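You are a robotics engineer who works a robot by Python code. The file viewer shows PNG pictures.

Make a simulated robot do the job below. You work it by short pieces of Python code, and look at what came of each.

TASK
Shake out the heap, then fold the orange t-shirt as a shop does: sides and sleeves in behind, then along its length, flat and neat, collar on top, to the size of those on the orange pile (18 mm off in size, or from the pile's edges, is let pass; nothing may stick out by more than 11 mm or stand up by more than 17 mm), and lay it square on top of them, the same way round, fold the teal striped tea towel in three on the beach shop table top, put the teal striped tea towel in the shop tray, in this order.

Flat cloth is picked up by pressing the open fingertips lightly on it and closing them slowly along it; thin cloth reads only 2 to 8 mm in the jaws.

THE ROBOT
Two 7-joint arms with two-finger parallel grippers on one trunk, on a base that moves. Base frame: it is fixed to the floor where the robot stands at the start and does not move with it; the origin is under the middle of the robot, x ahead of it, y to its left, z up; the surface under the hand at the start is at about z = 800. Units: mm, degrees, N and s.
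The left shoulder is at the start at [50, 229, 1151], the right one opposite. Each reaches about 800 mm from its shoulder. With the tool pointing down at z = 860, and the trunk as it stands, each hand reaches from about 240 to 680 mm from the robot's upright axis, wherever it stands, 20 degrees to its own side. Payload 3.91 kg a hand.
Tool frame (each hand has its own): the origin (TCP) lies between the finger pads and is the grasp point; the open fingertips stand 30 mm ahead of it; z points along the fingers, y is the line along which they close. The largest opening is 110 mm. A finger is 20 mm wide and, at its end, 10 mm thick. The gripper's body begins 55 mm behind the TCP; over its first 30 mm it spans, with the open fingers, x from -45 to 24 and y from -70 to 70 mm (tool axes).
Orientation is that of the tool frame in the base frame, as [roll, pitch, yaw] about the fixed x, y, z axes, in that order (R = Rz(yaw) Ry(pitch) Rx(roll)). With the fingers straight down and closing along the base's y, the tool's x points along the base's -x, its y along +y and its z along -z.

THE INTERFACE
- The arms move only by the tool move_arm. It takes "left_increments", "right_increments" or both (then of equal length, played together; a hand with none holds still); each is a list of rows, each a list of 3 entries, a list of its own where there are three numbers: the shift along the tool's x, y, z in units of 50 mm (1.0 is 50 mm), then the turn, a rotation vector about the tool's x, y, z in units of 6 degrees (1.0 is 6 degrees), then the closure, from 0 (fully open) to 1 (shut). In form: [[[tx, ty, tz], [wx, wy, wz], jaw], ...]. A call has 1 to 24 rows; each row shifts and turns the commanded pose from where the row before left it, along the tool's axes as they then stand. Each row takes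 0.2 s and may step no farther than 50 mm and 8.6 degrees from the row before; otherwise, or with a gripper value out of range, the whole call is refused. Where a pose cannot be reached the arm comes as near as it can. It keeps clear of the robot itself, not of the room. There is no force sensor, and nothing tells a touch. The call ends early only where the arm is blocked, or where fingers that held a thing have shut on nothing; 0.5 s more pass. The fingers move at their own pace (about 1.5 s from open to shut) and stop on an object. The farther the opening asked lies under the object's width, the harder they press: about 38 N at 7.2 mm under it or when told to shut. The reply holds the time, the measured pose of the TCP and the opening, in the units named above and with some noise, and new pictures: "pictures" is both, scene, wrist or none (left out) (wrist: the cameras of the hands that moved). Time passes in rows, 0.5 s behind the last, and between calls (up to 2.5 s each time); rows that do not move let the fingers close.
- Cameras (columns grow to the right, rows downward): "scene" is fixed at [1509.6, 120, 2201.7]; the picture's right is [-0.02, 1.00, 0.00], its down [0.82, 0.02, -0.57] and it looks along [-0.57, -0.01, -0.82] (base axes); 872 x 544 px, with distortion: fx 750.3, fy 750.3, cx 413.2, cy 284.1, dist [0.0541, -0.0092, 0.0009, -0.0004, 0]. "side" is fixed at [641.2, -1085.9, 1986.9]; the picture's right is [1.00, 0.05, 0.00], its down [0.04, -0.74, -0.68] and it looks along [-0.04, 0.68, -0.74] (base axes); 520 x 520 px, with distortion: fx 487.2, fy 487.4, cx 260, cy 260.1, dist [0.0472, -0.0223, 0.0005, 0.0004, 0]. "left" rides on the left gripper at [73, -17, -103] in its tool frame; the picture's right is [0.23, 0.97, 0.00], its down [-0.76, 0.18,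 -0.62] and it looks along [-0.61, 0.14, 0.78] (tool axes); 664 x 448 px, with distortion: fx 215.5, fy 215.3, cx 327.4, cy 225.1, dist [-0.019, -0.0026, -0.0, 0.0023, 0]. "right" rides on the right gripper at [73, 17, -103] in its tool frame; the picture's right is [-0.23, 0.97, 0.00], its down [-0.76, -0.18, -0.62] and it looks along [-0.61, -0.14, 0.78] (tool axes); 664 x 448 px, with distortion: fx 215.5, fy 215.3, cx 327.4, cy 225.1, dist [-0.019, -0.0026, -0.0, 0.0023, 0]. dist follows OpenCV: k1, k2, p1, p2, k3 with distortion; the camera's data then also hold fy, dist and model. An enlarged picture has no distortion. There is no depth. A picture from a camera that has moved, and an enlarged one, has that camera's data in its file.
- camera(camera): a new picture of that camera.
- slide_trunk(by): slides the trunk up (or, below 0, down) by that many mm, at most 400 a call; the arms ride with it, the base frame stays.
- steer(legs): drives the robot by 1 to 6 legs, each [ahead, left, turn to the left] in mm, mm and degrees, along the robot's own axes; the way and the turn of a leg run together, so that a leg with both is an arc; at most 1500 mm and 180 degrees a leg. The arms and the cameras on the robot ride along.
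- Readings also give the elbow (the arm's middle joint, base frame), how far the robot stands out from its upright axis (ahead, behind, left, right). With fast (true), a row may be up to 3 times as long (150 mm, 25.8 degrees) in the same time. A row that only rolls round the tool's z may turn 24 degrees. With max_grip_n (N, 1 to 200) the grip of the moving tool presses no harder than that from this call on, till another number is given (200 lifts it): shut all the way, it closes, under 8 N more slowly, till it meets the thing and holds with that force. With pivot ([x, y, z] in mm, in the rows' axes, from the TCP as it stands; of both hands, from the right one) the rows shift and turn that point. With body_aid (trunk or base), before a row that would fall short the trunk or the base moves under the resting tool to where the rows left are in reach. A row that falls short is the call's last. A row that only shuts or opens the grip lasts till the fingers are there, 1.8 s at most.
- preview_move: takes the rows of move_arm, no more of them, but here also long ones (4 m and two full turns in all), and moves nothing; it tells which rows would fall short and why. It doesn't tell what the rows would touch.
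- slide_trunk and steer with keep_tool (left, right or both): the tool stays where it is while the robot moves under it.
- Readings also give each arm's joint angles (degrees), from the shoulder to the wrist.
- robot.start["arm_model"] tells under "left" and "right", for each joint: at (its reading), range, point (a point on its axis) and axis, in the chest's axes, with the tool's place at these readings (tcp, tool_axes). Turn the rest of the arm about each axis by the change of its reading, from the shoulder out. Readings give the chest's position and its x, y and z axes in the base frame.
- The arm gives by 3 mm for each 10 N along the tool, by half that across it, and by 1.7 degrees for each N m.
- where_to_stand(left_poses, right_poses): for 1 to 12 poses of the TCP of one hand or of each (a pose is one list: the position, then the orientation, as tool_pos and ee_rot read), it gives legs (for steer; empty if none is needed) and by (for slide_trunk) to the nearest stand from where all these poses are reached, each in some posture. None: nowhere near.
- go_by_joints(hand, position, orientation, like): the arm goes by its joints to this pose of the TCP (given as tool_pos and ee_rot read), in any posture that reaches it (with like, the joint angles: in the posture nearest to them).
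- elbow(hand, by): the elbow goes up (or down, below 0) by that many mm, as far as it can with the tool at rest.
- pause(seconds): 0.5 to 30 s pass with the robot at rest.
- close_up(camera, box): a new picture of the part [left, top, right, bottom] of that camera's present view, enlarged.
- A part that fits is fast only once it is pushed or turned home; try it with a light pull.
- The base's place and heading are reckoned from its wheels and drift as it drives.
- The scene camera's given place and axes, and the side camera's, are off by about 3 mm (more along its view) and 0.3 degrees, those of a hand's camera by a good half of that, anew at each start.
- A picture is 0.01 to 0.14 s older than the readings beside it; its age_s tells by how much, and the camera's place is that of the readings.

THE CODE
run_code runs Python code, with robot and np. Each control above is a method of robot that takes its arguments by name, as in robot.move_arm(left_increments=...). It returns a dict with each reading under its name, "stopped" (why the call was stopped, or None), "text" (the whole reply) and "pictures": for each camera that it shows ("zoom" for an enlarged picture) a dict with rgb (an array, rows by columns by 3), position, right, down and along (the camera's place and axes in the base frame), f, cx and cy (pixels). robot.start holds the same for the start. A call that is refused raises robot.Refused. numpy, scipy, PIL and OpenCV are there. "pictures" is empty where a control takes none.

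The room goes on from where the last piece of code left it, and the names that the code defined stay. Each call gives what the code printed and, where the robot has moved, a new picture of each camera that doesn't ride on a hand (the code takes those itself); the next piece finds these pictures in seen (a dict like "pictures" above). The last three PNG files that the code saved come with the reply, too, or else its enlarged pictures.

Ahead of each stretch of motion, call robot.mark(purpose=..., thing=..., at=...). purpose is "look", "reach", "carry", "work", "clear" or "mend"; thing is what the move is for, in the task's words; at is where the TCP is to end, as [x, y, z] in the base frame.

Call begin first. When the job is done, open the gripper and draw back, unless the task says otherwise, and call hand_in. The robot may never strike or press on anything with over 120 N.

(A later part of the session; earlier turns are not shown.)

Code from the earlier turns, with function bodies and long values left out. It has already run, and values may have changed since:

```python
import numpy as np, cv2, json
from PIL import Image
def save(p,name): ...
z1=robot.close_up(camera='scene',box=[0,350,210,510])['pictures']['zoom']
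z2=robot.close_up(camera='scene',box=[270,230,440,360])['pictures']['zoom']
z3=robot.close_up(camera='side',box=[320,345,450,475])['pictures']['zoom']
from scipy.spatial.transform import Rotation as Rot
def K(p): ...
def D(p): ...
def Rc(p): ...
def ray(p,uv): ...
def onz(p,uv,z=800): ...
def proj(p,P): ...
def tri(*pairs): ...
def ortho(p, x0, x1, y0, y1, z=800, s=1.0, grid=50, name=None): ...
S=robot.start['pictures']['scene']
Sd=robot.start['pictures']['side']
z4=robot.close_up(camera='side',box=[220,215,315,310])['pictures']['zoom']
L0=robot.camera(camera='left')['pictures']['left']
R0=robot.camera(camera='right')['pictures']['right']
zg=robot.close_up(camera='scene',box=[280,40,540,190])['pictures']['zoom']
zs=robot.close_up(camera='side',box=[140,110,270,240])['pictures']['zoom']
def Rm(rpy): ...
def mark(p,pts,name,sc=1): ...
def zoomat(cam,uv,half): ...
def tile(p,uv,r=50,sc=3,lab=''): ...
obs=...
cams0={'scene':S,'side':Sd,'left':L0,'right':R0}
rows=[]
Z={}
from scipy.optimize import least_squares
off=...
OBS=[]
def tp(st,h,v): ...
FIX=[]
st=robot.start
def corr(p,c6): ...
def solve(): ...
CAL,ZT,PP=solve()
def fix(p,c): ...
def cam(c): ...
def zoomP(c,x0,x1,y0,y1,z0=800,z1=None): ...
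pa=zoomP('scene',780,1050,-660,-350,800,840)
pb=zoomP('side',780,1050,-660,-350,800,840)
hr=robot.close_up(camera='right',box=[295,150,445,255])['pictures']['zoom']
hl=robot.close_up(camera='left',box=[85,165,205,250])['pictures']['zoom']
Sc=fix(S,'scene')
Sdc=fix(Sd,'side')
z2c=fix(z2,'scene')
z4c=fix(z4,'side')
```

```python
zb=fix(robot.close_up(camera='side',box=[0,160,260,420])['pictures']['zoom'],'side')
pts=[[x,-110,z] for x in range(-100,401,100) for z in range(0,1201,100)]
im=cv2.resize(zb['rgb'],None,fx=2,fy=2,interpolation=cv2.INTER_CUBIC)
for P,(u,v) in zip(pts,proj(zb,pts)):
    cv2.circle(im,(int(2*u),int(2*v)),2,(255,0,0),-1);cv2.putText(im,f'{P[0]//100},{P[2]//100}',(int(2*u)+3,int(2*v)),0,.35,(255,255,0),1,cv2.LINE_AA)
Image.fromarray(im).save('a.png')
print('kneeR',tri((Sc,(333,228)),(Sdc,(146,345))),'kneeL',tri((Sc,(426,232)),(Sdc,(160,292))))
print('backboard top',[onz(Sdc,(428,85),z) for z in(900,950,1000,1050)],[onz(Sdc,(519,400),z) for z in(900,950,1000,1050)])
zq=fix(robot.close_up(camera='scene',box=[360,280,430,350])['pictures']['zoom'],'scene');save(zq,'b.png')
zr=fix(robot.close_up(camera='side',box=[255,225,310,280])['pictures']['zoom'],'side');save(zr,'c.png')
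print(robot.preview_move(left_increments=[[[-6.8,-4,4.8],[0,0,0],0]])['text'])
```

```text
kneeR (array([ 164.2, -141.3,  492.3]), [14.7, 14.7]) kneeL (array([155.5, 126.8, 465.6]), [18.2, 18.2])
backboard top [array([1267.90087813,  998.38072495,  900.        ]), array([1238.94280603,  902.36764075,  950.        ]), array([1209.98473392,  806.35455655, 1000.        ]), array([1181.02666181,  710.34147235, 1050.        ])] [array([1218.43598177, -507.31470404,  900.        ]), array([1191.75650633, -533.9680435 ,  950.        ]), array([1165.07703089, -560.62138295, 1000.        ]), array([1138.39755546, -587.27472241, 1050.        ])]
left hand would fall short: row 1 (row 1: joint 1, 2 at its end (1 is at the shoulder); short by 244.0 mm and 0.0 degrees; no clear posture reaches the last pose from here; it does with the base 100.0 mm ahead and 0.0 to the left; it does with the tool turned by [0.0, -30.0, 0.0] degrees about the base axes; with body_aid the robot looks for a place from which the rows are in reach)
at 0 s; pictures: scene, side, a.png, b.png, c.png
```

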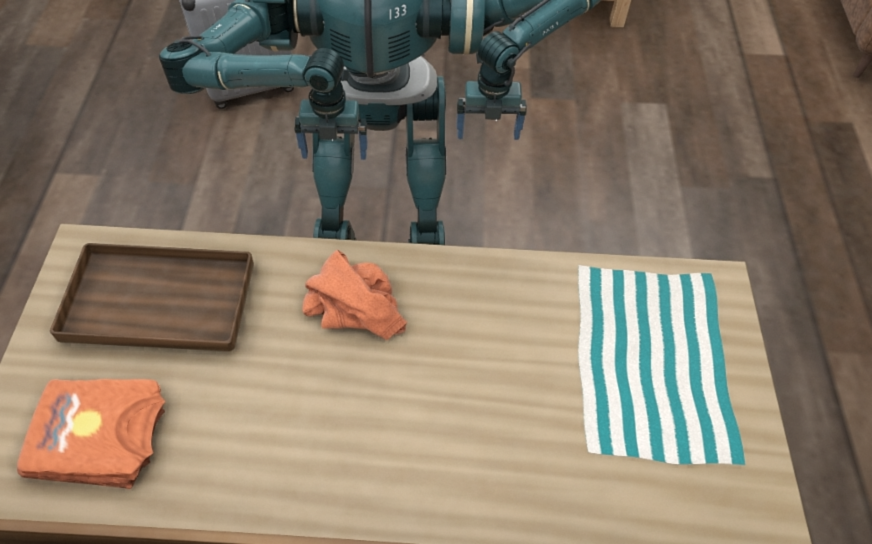

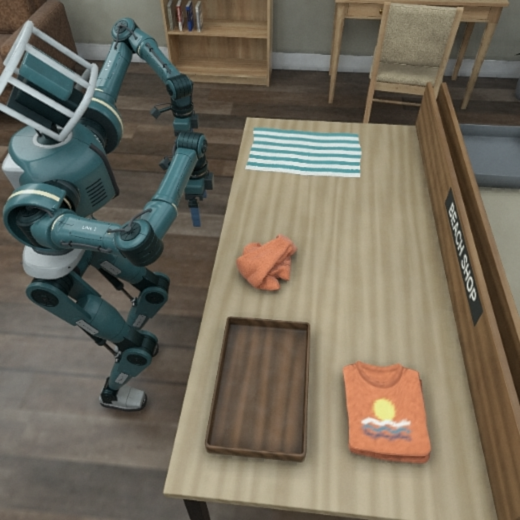

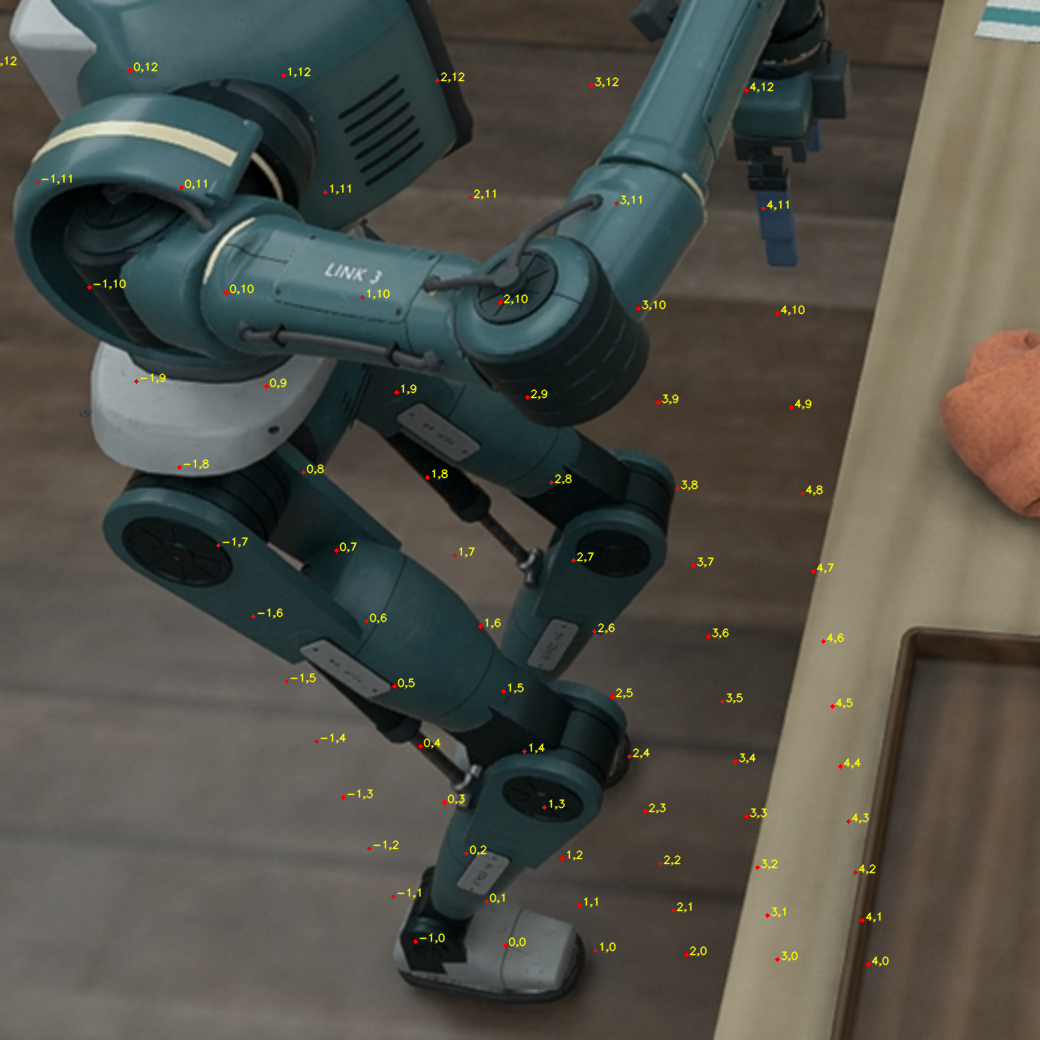

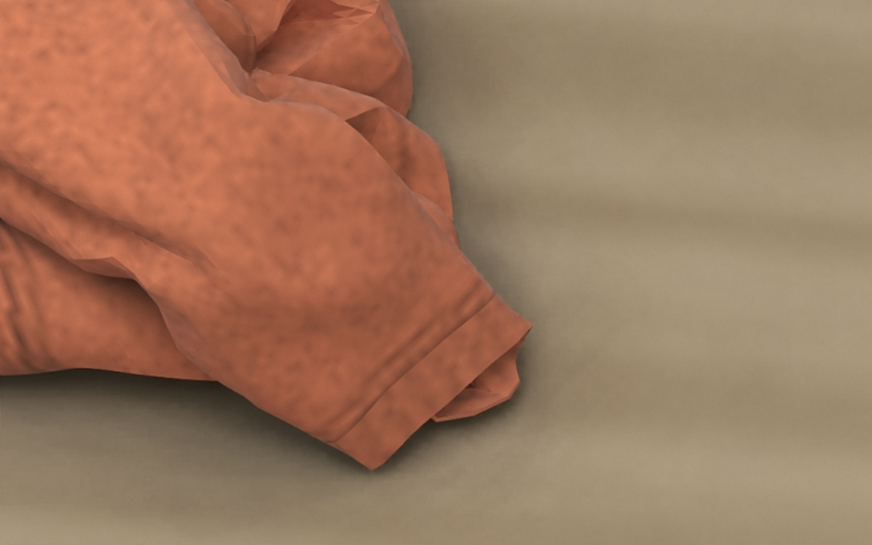

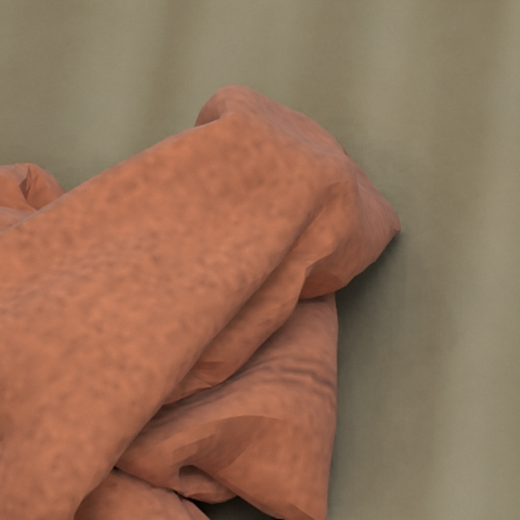

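```python
from scipy.spatial.transform import Slerp
ST=dict(robot.start);CMD={};JAW={'left':0.,'right':0.}
def upd(r,show=True):
    global ST
    ST={**ST,**{k:v for k,v in r.items() if k not in('pictures',)}}
    if show:
        print('t',r.get('time_s'),'stopped:',r.get('stopped'),'base',ST['robot x, y, heading'],'chest z',ST['chest position'][2])
        for h in('left','right'):print(' ',h,ST[h+'_tool_pos'],ST[h+'_ee_rot'],'w',ST[h+'_width'],'q',np.round(ST[h+'_joint angles']).astype(int).tolist(),'elb',np.round(ST[h+'_elbow']).astype(int).tolist())
    return r
def meas(h): return np.array(ST[h+'_tool_pos'],float),Rm(ST[h+'_ee_rot'])
def sync(*hs):
    for h in hs or('left','right'):CMD[h]=meas(h)
sync()
def Rz(a):return Rot.from_euler('z',a,degrees=True).as_matrix()
def Ry(a):return Rot.from_euler('y',a,degrees=True).as_matrix()
def Rx(a):return Rot.from_euler('x',a,degrees=True).as_matrix()
R0d=np.diag([-1.,1,-1])
def ori(yaw=0,tilt=0,roll=0,lean=0):
    # yaw: heading of the hand; tilt: fingers swing forward; lean: fingers swing to the left; roll: about the fingers (as yaw when down)
    return Rz(yaw)@Ry(-tilt)@Rx(lean)@Rz(roll)@R0d
def rpy(R):return Rot.from_matrix(R).as_euler('xyz',degrees=True).round(2).tolist()
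def jaw(w):return float(np.clip(1-w/110,0,1))
def ang(A,B):return np.degrees(Rot.from_matrix(A.T@B).magnitude())
def seg(a,b,n,ease=False):
    out=[]
    for i in range(1,n+1):
        t=i/n
        if ease:t=.5*t+.5*(3*t*t-2*t**3)
        R=a[1]@Rot.from_rotvec(t*Rot.from_matrix(a[1].T@b[1]).as_rotvec()).as_matrix()
        out.append((a[0]+t*(b[0]-a[0]),R,a[2]+t*(b[2]-a[2])))
    return out
def W(p,R=None,j=None):return (None if p is None else np.array(p,float),R,j)
def plan(left=None,right=None,v=40,w=8,ns=None,smooth=True):
    ways={h:x for h,x in(('left',left),('right',right)) if x}
    cur={h:(CMD[h][0],CMD[h][1],JAW[h]) for h in ways};out={h:[] for h in ways};start=dict(cur)
    for i in range(len(next(iter(ways.values())))):
        nx={h:tuple(c if x is None else x for c,x in zip(cur[h],ways[h][i])) for h in ways}
        vi=v[i] if np.ndim(v) else v
        n=max(max(int(np.ceil(np.linalg.norm(nx[h][0]-cur[h][0])/vi)),int(np.ceil(ang(nx[h][1],cur[h][1])/w)),1) for h in ways)
        if ns and ns[i]:n=ns[i]
        for h in ways:out[h]+=seg(cur[h],nx[h],n)
        cur=nx
    if smooth:
        for h in ways:
            P=np.array([start[h][0]]+[o[0] for o in out[h]]);Q=P.copy()
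            if len(P)>2:Q[1:-1]=.2*P[:-2]+.6*P[1:-1]+.2*P[2:]
            out[h]=[(q,o[1],o[2]) for q,o in zip(Q[1:],out[h])]
    return out
def torows(start,poses):
    p,R=start[:2];rows=[]
    for q,Q,j in poses:
        rows.append([(R.T@(q-p)/50).tolist(),(np.degrees(Rot.from_matrix(R.T@Q).as_rotvec())/6).tolist(),float(j)]);p,R=q,Q
    return rows
def prev(pl):
    n=len(next(iter(pl.values())));idx=list(range(n)) if n<=24 else np.unique(np.round(np.linspace(0,n-1,24)).astype(int)).tolist()
    r=robot.preview_move(**{h+'_increments':torows(CMD[h],[pl[h][i] for i in idx]) for h in pl});print(n,'rows:',r['text']);return r
def run(pl,show=True,**kw):
    n=len(next(iter(pl.values())));k=int(np.ceil(n/24));size=int(np.ceil(n/k))
    for i in range(0,n,size):
        r=robot.move_arm(**{h+'_increments':torows(CMD[h],pl[h][i:i+size]) for h in pl},**kw)
        upd(r,False)
        for h in pl:
            e=pl[h][i:i+size][-1];CMD[h]=(e[0].copy(),e[1].copy());JAW[h]=e[2]
        err={h:((meas(h)[0]-CMD[h][0]).round(1).tolist(),round(ang(meas(h)[1],CMD[h][1]),1)) for h in pl}
        if r['stopped'] or any(np.linalg.norm(e[0])>15 or e[1]>5 for e in err.values()):
            print('PROBLEM',r['text']);sync(*pl);upd(r);raise RuntimeError('stopped')
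    if show:upd(r);print('  err',err)
    return r
def go(left=None,right=None,v=40,w=8,ns=None,smooth=True,show=True,**kw):return run(plan(left,right,v,w,ns,smooth),show,**kw)
# reach model
AM=robot.start['arm_model']
def fk(h,q):
    m=AM[h];R=np.eye(3);t=np.zeros(3);el=None
    for i in range(7):
        a=np.array(m['axis'][i]);p=np.array(m['point'][i]);Ri=Rot.from_rotvec(a/np.linalg.norm(a)*np.radians(q[i]-m['at'][i])).as_matrix()
        if i==3:el=R@p+t
        t=R@(p-Ri@p)+t;R=R@Ri
    return R@np.array(m['tcp'])+t,R@np.array(m['tool_axes']).T,el
def ik(h,P,R,base,cz=1151.5,q0=None,tries=1):
    B=Rz(base[2]);p=B.T@(np.array(P,float)-[base[0],base[1],cz]);Rl=B.T@R
    rg=np.array(AM[h]['range']);mid=rg.mean(1);hf=(rg[:,1]-rg[:,0])/2;best=None
    for k in range(tries):
        s0=np.array(q0 if q0 is not None else ST[h+'_joint angles'],float) if k==0 else mid+hf*np.random.uniform(-.7,.7,7)
        def f(q):
            a,b,_=fk(h,q);return np.r_[a-p,np.degrees(Rot.from_matrix(b.T@Rl).as_rotvec())*3,((q-mid)/hf)**3*1.0]
        s=least_squares(f,np.clip(s0,rg[:,0]+1,rg[:,1]-1),bounds=(rg[:,0],rg[:,1]),max_nfev=60)
        if best is None or s.cost<best.cost:best=s
    return round(float(np.linalg.norm(best.fun[:6])),1),np.round(best.x).astype(int).tolist(),(B@fk(h,best.x)[2]+[base[0],base[1],cz]).round().tolist()
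b=(220,60,0)
for P,R in [((668,58,830),ori(49)),((668,58,830),ori(-41)),((668,58,830),ori(-41,20)),((680,100,1500),ori(-20,80)),((680,100,1500),ori(-41,80)),((680,100,1500),ori(0,70))]:
    print(ik('left',P,R,b),ik('left',P,R,b,tries=5))
hs=zoomP('scene',480,730,-160,130,800,870);ortho(hs,580,730,-30,130,z=815,s=5,grid=10,name='a.png')
zqs=tri((zq,(373,469)),(zr,(400,231)));print(zqs, onz(zq,(531,322),815),onz(zq,(531,322),830),onz(zq,(515,400),803),onz(zq,(435,420),803))
```

```text
(136.5, [-66, 147, 45, 117, 93, -31, 125], [520.0, 446.0, 1248.0]) (0.0, [80, 12, -102, 84, -98, 76, -56], [573.0, 333.0, 1096.0])
(136.5, [-66, 147, 45, 117, 93, -31, 35], [520.0, 446.0, 1248.0]) (0.0, [82, 11, -104, 84, -97, 74, -146], [574.0, 331.0, 1104.0])
(114.8, [-66, 147, 42, 120, 69, -22, 54], [520.0, 447.0, 1247.0]) (0.0, [68, 23, -91, 100, 56, -69, 41], [543.0, 390.0, 1043.0])
(20.3, [-33, 147, 90, 94, 80, -58, 56], [416.0, 441.0, 1380.0]) (20.3, [-33, 147, 90, 94, 80, -58, 56], [416.0, 441.0, 1380.0])
(0.0, [-30, 146, 83, 87, 109, -43, 29], [408.0, 447.0, 1381.0]) (0.0, [121, 28, -54, 87, 80, -69, 31], [506.0, 418.0, 1307.0])
(65.6, [-31, 147, 90, 96, 79, -69, 63], [408.0, 441.0, 1385.0]) (0.0, [143, 14, -79, 74, 73, -92, 58], [449.0, 345.0, 1399.0])
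(array([699.9,  51.3, 802.6]), [0.0, 0.0]) [658.97060754  93.91476935 815.        ] [668.19305803  94.19470112 830.        ] [677.09314147  89.89370489 803.        ] [684.04362417  67.90383891 803.        ]
at 0 s; pictures: a.png
```

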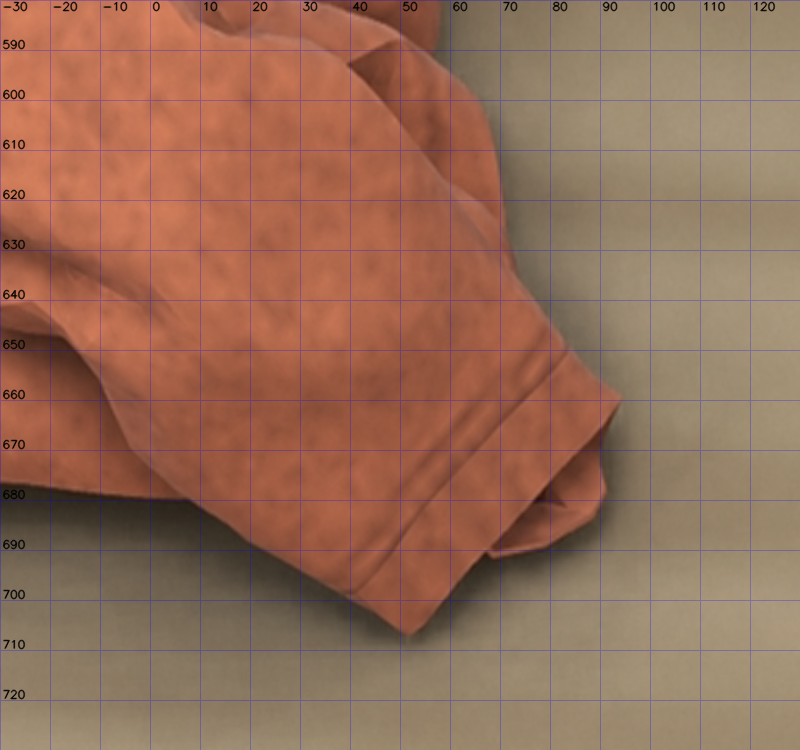

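```python
robot.mark(purpose='reach',thing='orange t-shirt',at=[667,57,832])
r=upd(robot.steer(legs=[[220,85,0]]));sync()
pl=plan(right=[W((667,57,900),ori(47),0)],v=40)
prev(pl);run(pl)
p=cam('right');mark(p,[[699.9,51.3,802.6],[667,57,815]],'a.png',1.6)
z=zoomP('scene',600,760,-40,170,800,900);mark(z,[tp(ST,'right',(sx,sy,30)) for sx in(-10,10) for sy in(-65,-55,55,65)],'b.png',1)
```

```text
t 2.1 stopped: None base [216.8, 85.9, 0.5] chest z 1151.4
  left [542.5, 348.4, 1072.9] [-180.0, 0.2, -179.5] w 110.2 q [-21, 122, 36, 129, 120, -79, 52] elb [345, 571, 1308]
  right [631.4, 21.9, 1092.7] [-179.9, 0.0, 180.0] w 110.2 q [102, 26, -81, 101, -76, 102, -102] elb [551, -259, 1216]
6 rows: every row is in reach
t 3.9 stopped: None base [217.2, 86.1, 0.5] chest z 1151.5
  left [542.8, 348.5, 1073.1] [-180.0, 0.2, -179.5] w 110.2 q [-21, 122, 36, 129, 120, -79, 52] elb [345, 571, 1308]
  right [667.2, 57.3, 900.2] [-179.8, 0.1, -132.9] w 110.2 q [83, 19, -92, 93, -97, 86, -153] elb [567, -225, 1115]
  err {'right': ([0.2, 0.3, 0.2], np.float64(0.2))}
at 4 s; pictures: scene, side, a.png, b.png
```

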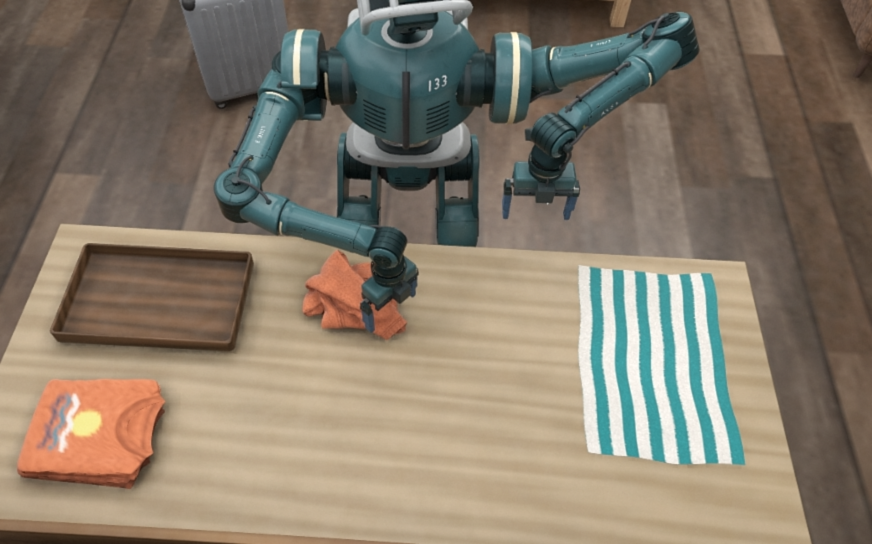

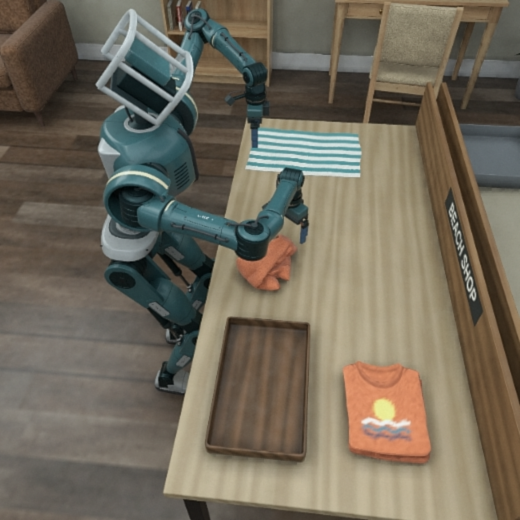

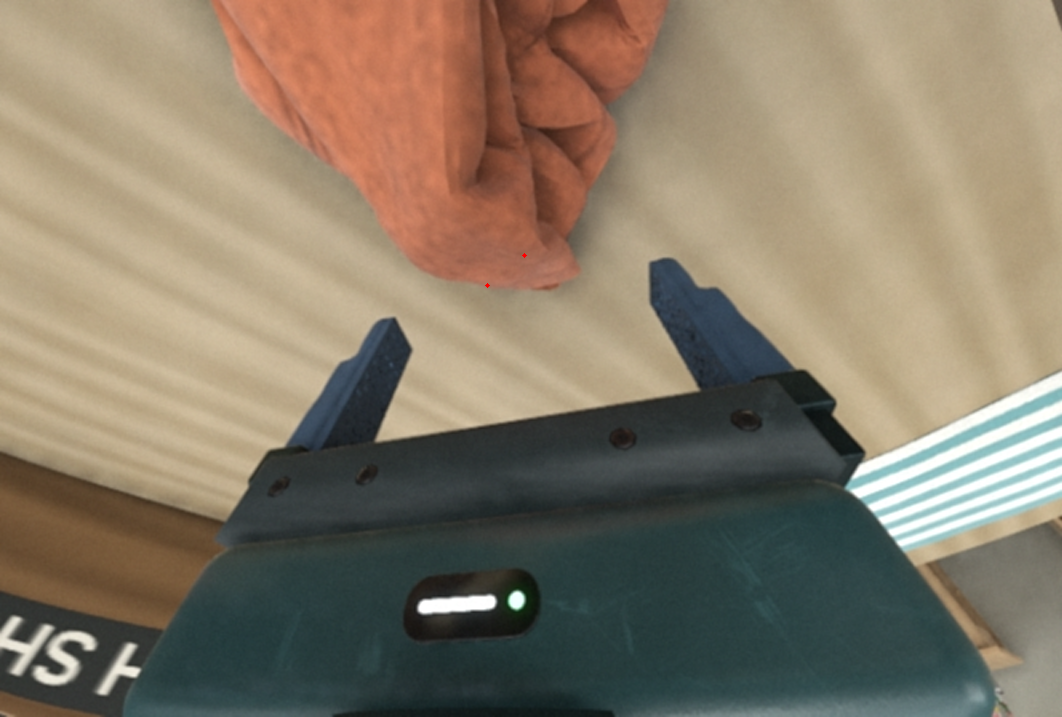

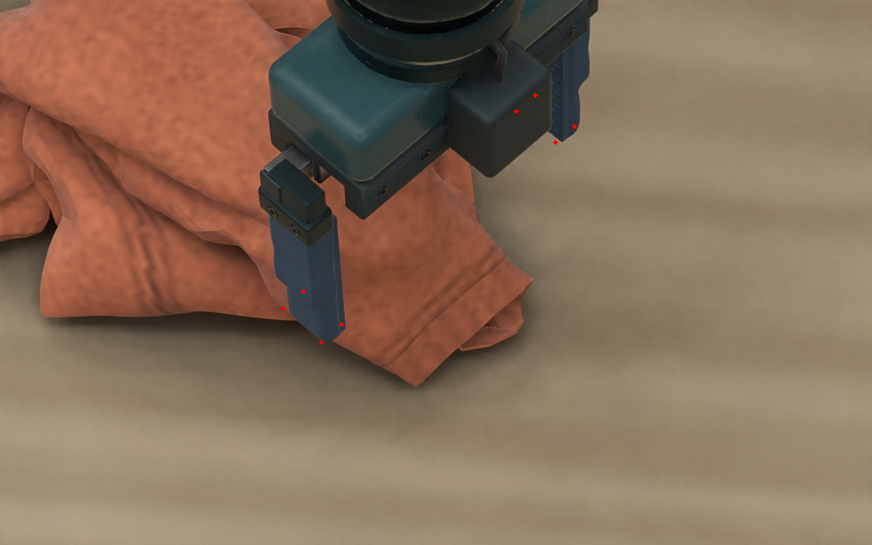

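```python
go(right=[W((668,58,833))],v=25)
go(right=[W(None,None,1)],ns=[1])
robot.mark(purpose='work',thing='orange t-shirt',at=[690,60,1500])
pl=plan(right=[W((665,45,1000),ori(45,15)),W((690,60,1500),ori(35,78))],v=45)
prev(pl)
```

```text
t 5.0 stopped: None base [217.2, 86.1, 0.5] chest z 1151.5
  left [542.7, 348.6, 1073.1] [-180.0, 0.2, -179.5] w 110.2 q [-21, 122, 36, 129, 120, -79, 52] elb [345, 571, 1308]
  right [667.6, 58.5, 832.9] [-179.8, 0.0, -132.9] w 110.2 q [77, 18, -97, 89, -102, 80, -154] elb [564, -217, 1082]
  err {'right': ([-0.4, 0.5, -0.1], np.float64(0.2))}
t 7.3 stopped: None base [217.3, 86.1, 0.5] chest z 1151.5
  left [542.8, 348.5, 1073.1] [-180.0, 0.2, -179.5] w 110.2 q [-21, 122, 36, 129, 120, -79, 52] elb [345, 571, 1308]
  right [667.8, 58.3, 833.4] [-179.7, 0.0, -133.0] w 5.1 q [77, 18, -97, 89, -102, 80, -154] elb [564, -217, 1082]
  err {'right': ([-0.2, 0.3, 0.4], np.float64(0.3))}
16 rows: every row is in reach
at 8 s; pictures: scene, side
```

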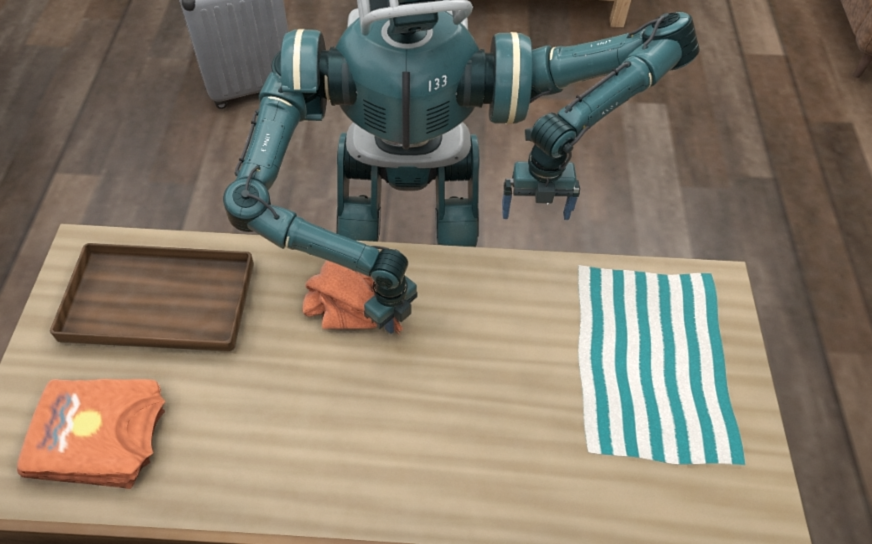

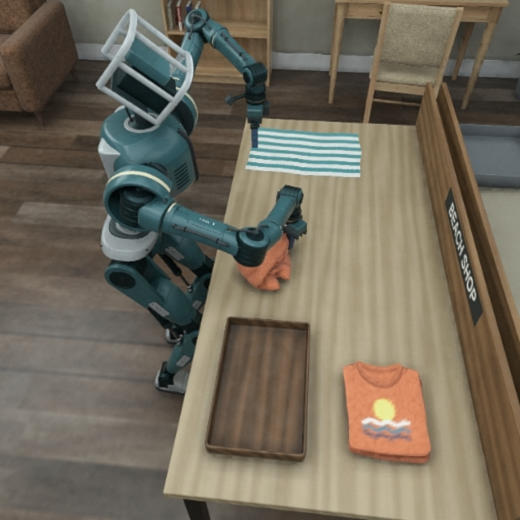

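```python
run(pl)
def look(x0,x1,y0,y1,z0,z1,extra=None):
    global ZA,ZB
    ZA=zoomP('scene',x0,x1,y0,y1,z0,z1);ZB=zoomP('side',x0,x1,y0,y1,z0,z1)
    Image.fromarray(cv2.resize(ZA['rgb'],None,fx=1.5,fy=1.5,interpolation=cv2.INTER_CUBIC)).save('a.png')
    Image.fromarray(cv2.resize(ZB['rgb'],None,fx=1.5,fy=1.5,interpolation=cv2.INTER_CUBIC)).save('b.png')
def u15(uv):return (np.array(uv,float)+.5)/1.5-.5
look(600,780,-60,180,800,1520)
save(cam('left'),'c.png')
```

```text
t 11.8 stopped: None base [217.3, 86.1, 0.5] chest z 1151.2
  left [542.9, 348.4, 1073.1] [-180.0, 0.2, -179.5] w 110.2 q [-21, 122, 36, 129, 120, -79, 52] elb [345, 571, 1307]
  right [689.9, 60.5, 1500.3] [180.0, 78.3, -144.9] w 4.8 q [124, 24, -57, 84, -105, 72, -144] elb [505, -253, 1323]
  err {'right': ([-0.1, 0.5, 0.3], np.float64(0.3))}
at 13 s; pictures: scene, side, a.png, b.png, c.png
```

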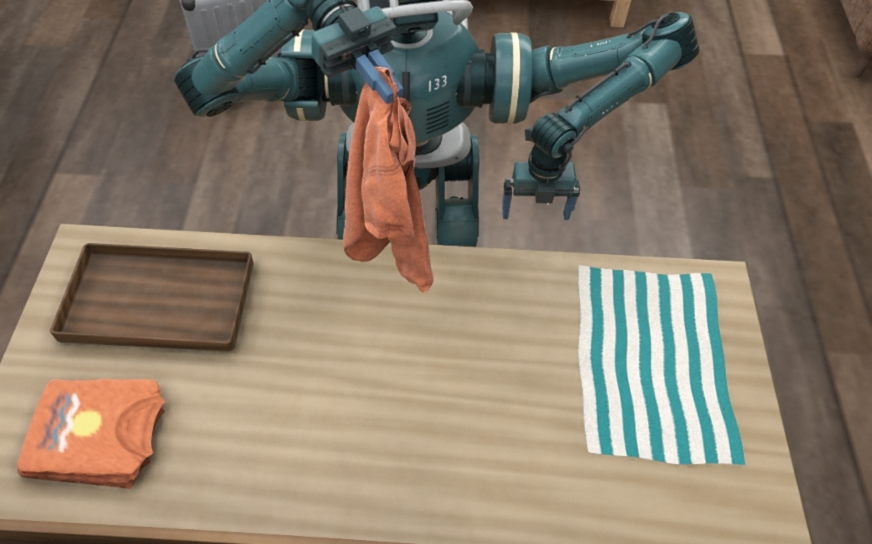

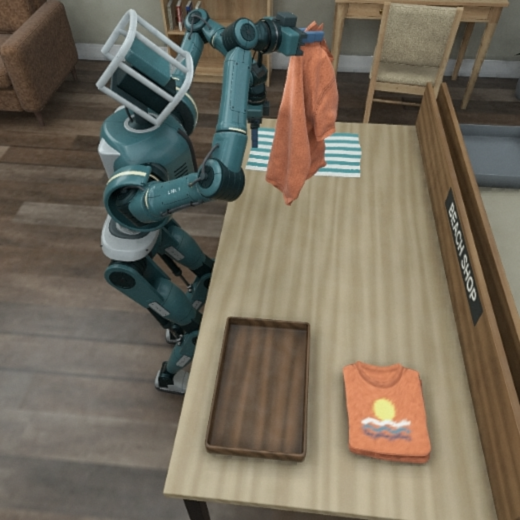

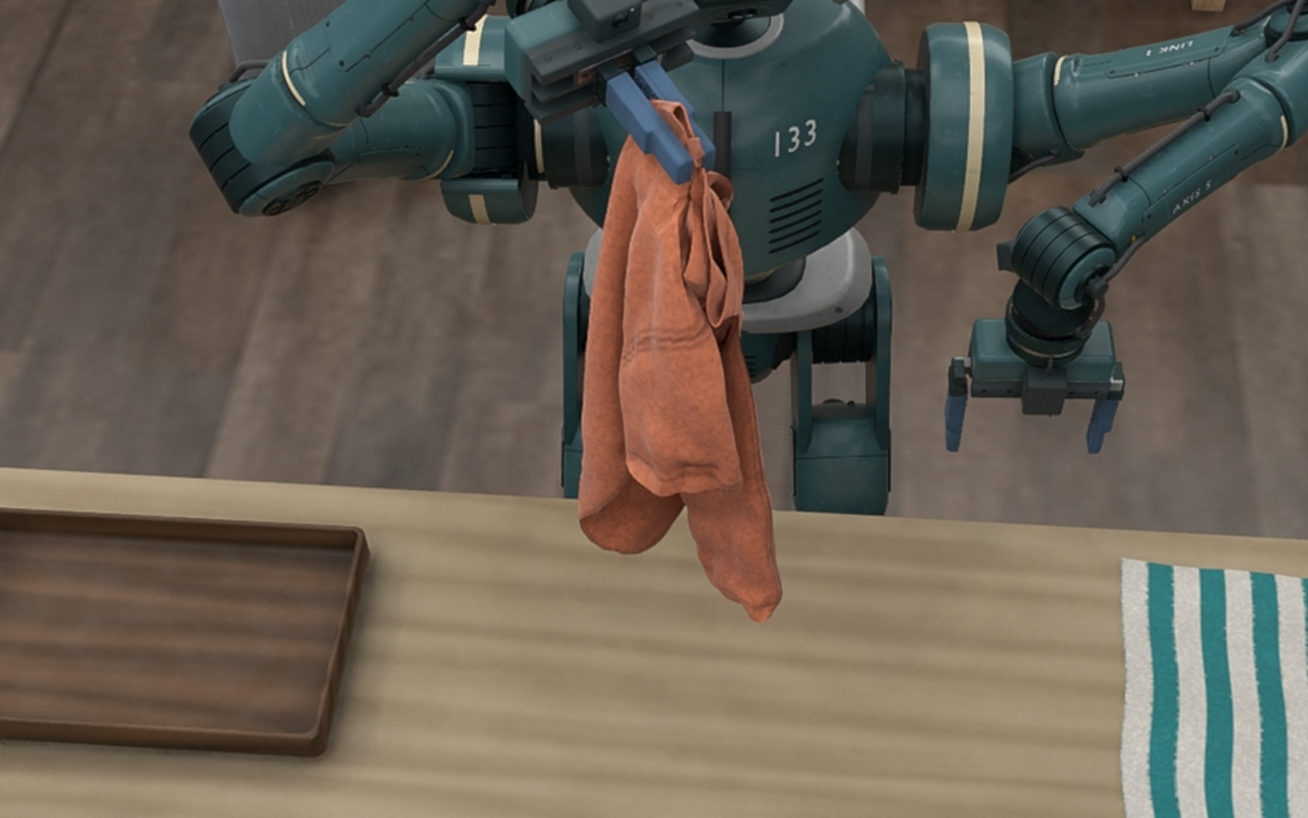

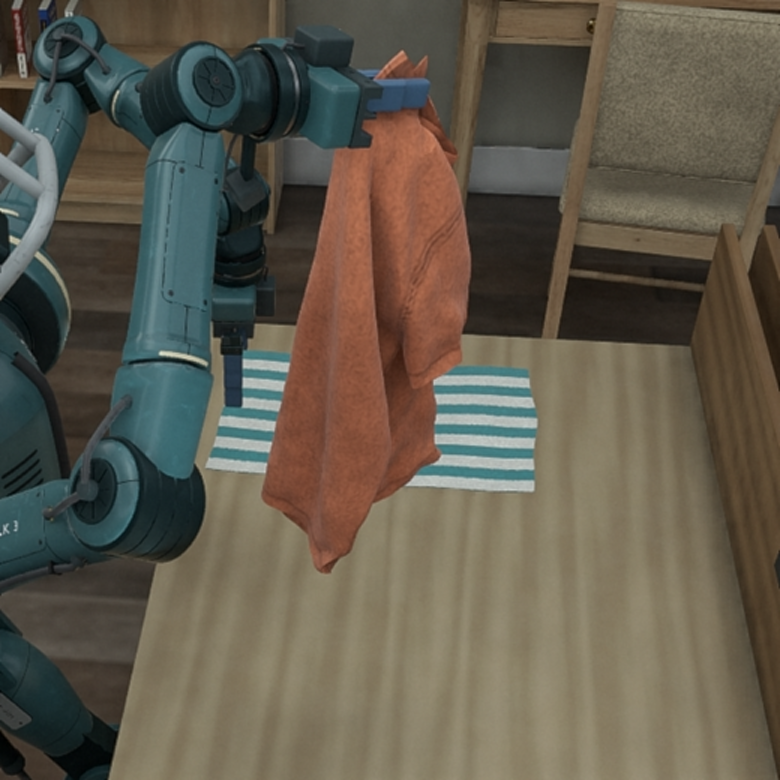

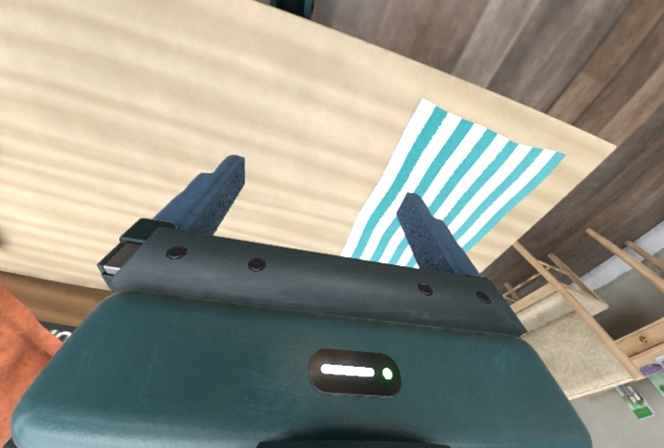

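```python
za=fix(robot.close_up(camera='scene',box=[310,55,470,185])['pictures']['zoom'],'scene');save(za,'a.png')
zb=fix(robot.close_up(camera='scene',box=[310,170,470,300])['pictures']['zoom'],'scene')
Image.fromarray(np.vstack([za['rgb'],zb['rgb']])).save('a.png')
zc=fix(robot.close_up(camera='side',box=[255,15,355,115])['pictures']['zoom'],'side')
zd=fix(robot.close_up(camera='side',box=[255,110,355,210])['pictures']['zoom'],'side')
Image.fromarray(np.vstack([zc['rgb'],zd['rgb']])).save('b.png')
p=cam('right');Image.fromarray(cv2.resize(p['rgb'][::-1,::-1],None,fx=2,fy=2,interpolation=cv2.INTER_CUBIC)).save('c.png')
```

```text
at 14 s; pictures: a.png, b.png, c.png
```

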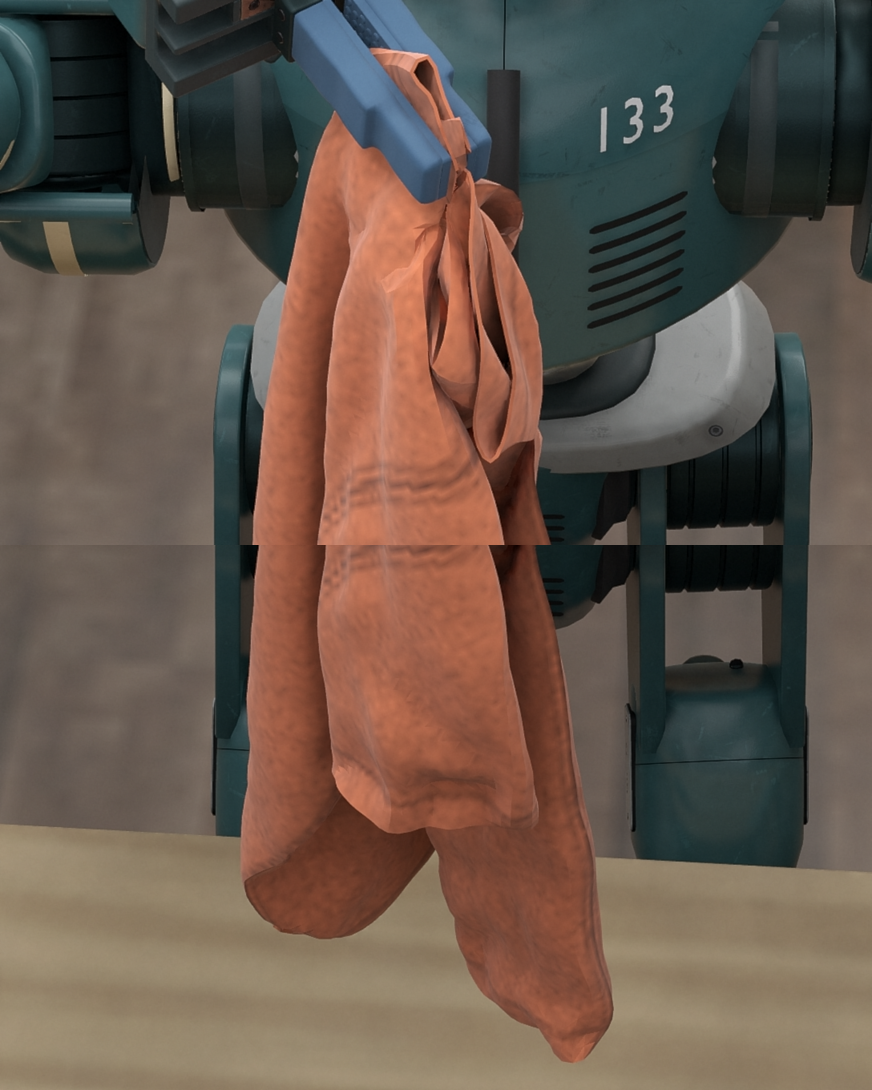

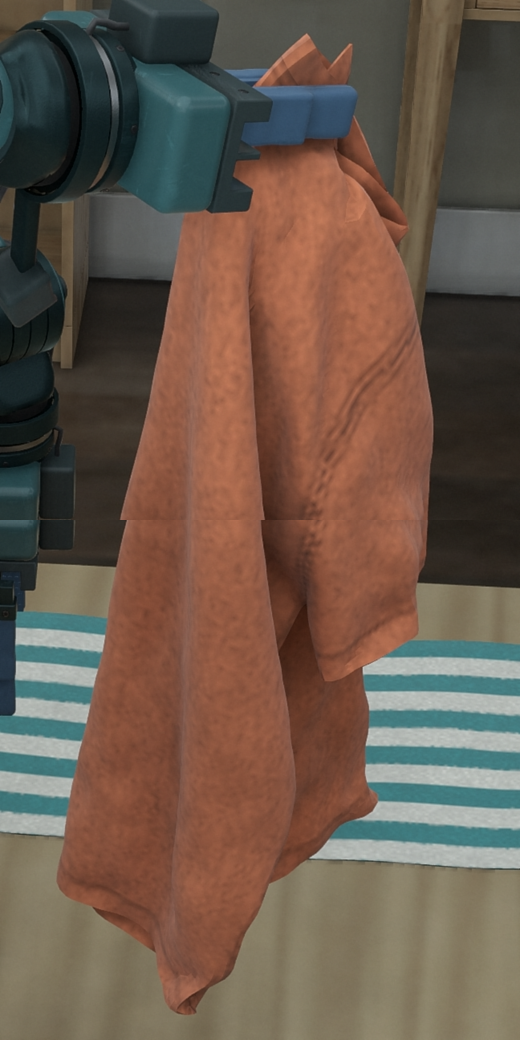

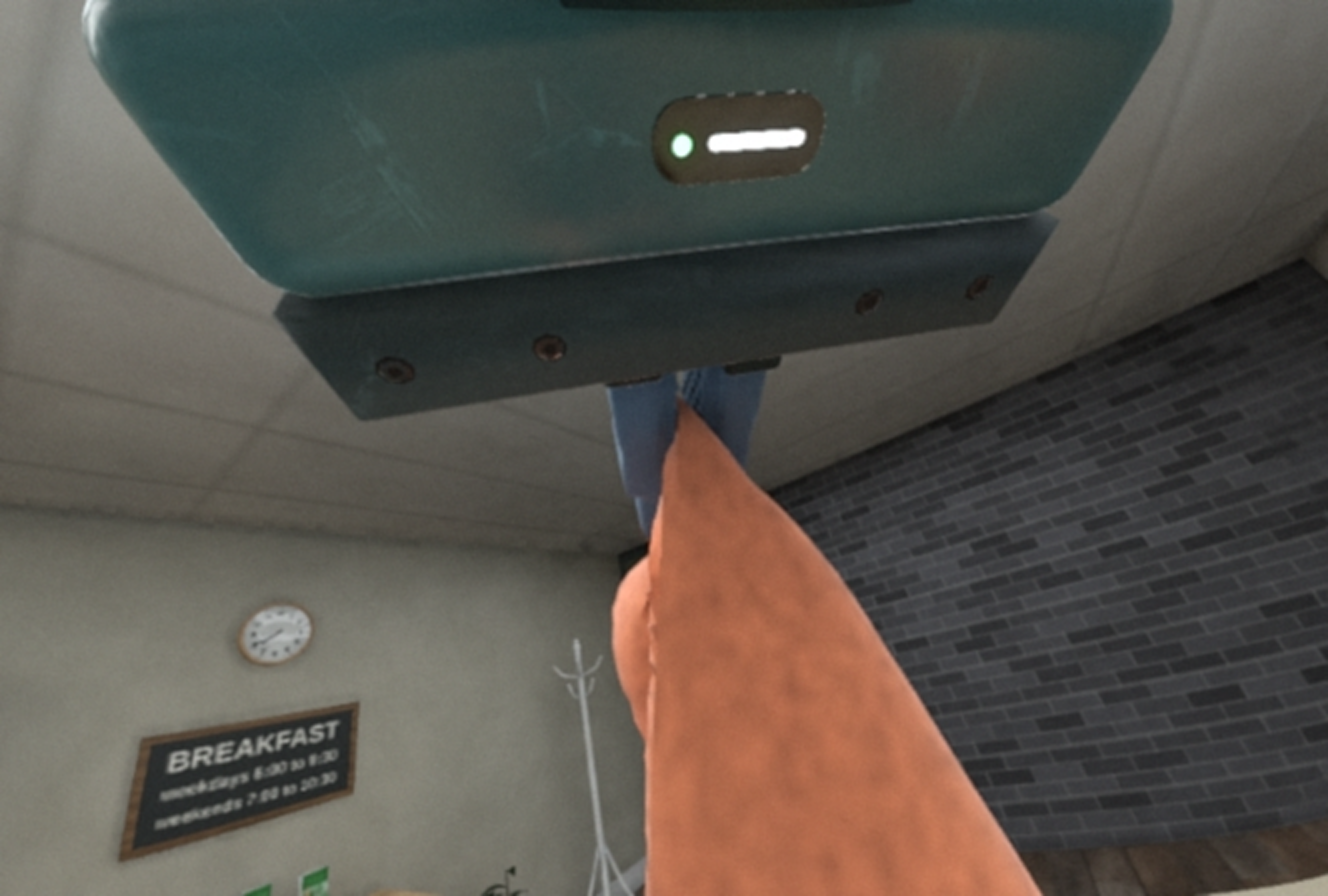

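```python
robot.mark(purpose='work',thing='orange t-shirt',at=[860,70,1420])
pl=plan(right=[W((860,70,1420),ori(5,80))],v=35)
p0=np.array([860,70,1420.]);R=ori(5,80)
sh=[(p0+d,R,1.) for d in np.array([[0,0,0],[0,25,70],[0,-25,-30],[0,25,70],[0,-25,-30],[0,25,70],[0,-15,-20],[0,0,0],[0,0,0],[0,0,0]],float)]
pl['right']+=sh
prev(pl);run(pl,fast=True)
look(760,960,-100,240,900,1440)
```

```text
16 rows: every row is in reach
t 19.9 stopped: None base [217.2, 86.1, 0.5] chest z 1151.9
  left [542.7, 348.7, 1073.0] [-179.9, 0.2, -179.5] w 110.2 q [-21, 122, 36, 129, 120, -79, 52] elb [345, 571, 1308]
  right [859.5, 70.6, 1421.1] [-179.2, 80.1, -174.2] w 4.8 q [120, 9, -78, 63, -133, 67, -125] elb [535, -172, 1312]
  err {'right': ([-0.5, 0.6, 1.1], np.float64(0.2))}
at 20 s; pictures: scene, side, a.png, b.png
```

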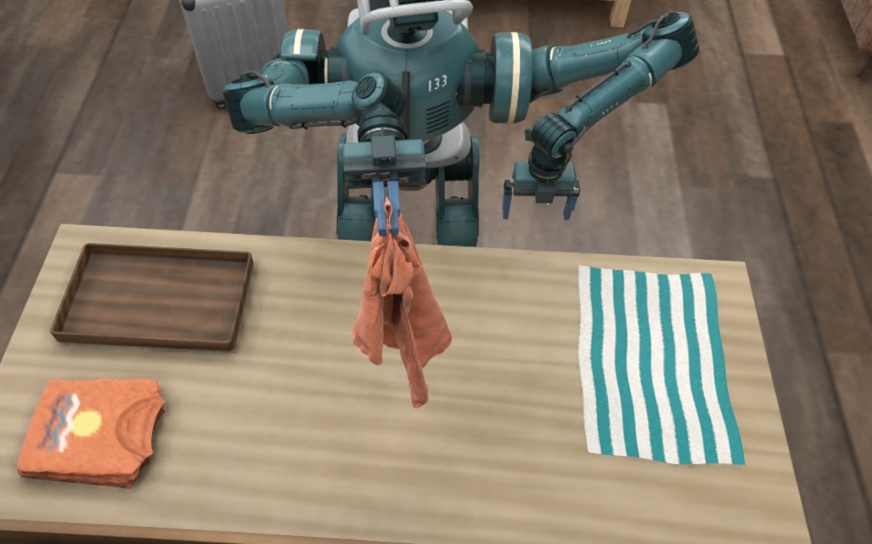

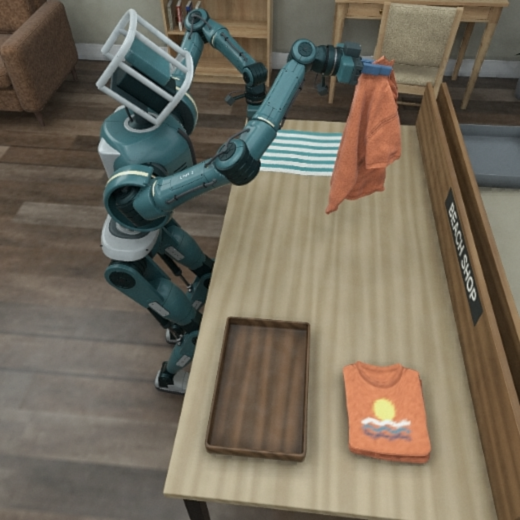

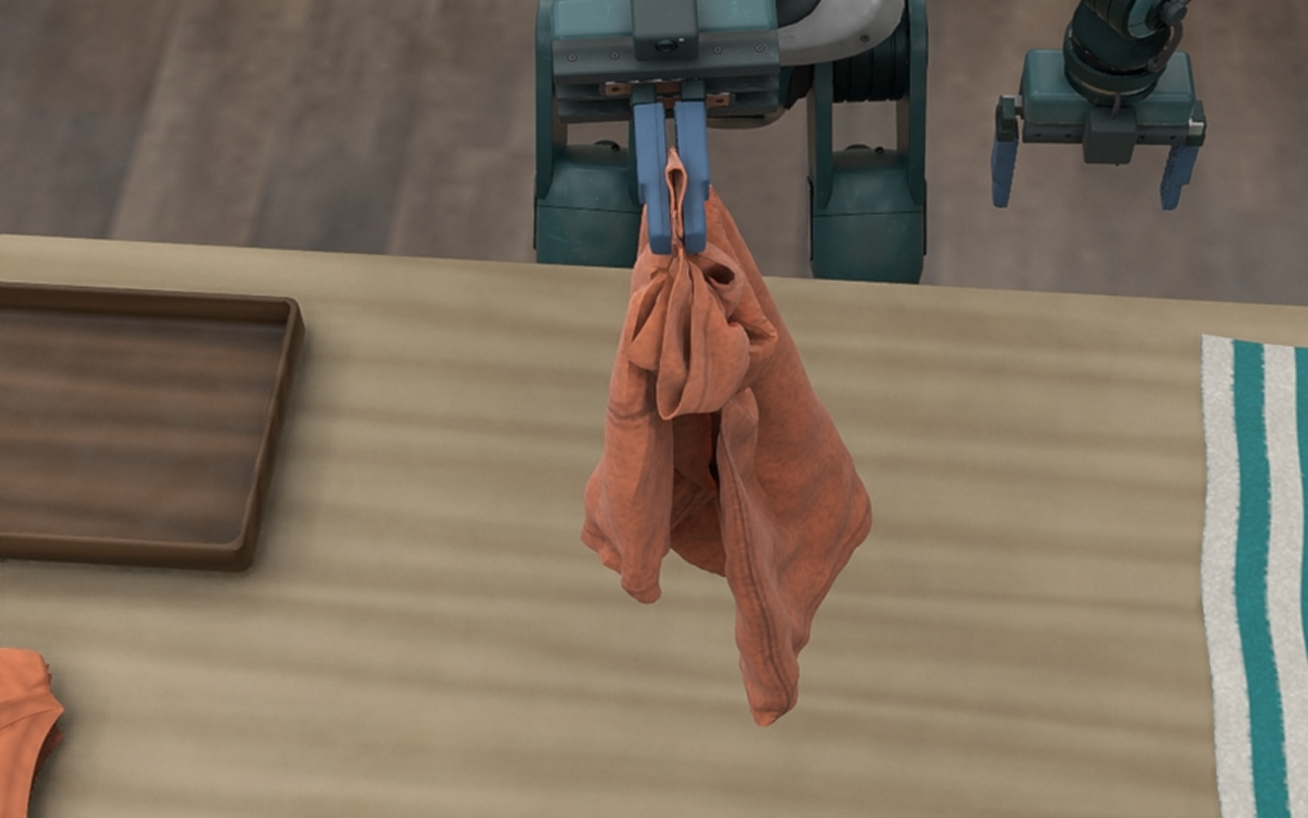

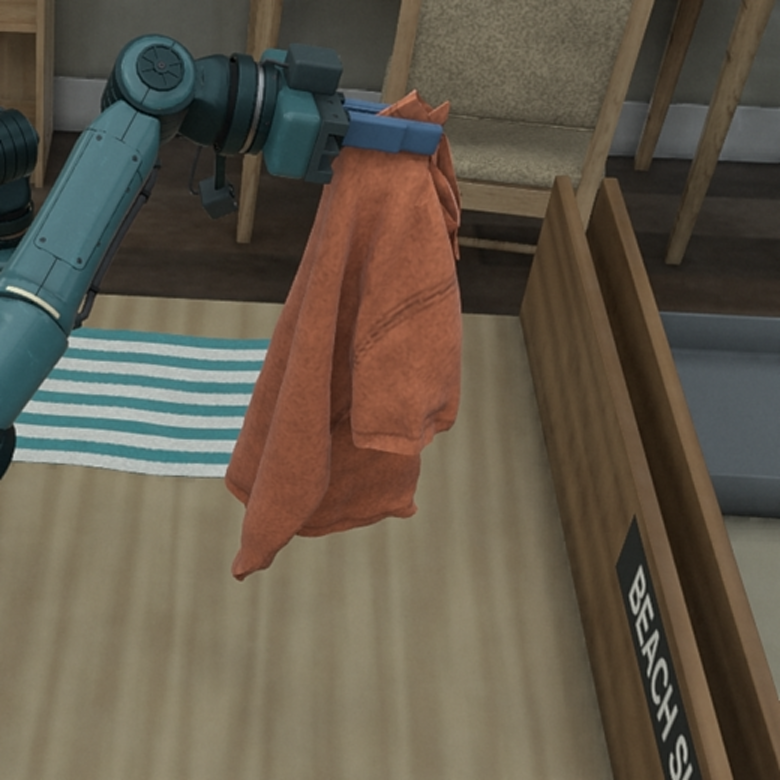

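```python
za=fix(robot.close_up(camera='scene',box=[325,195,470,286])['pictures']['zoom'],'scene')
zb=fix(robot.close_up(camera='scene',box=[325,280,470,371])['pictures']['zoom'],'scene')
Image.fromarray(np.vstack([za['rgb'],zb['rgb']])).save('a.png')
zc=fix(robot.close_up(camera='side',box=[335,50,422,137])['pictures']['zoom'],'side')
zd=fix(robot.close_up(camera='side',box=[320,130,407,217])['pictures']['zoom'],'side')
Image.fromarray(np.vstack([zc['rgb'],zd['rgb']])).save('b.png')
```

```text
at 24 s; pictures: a.png, b.png
```

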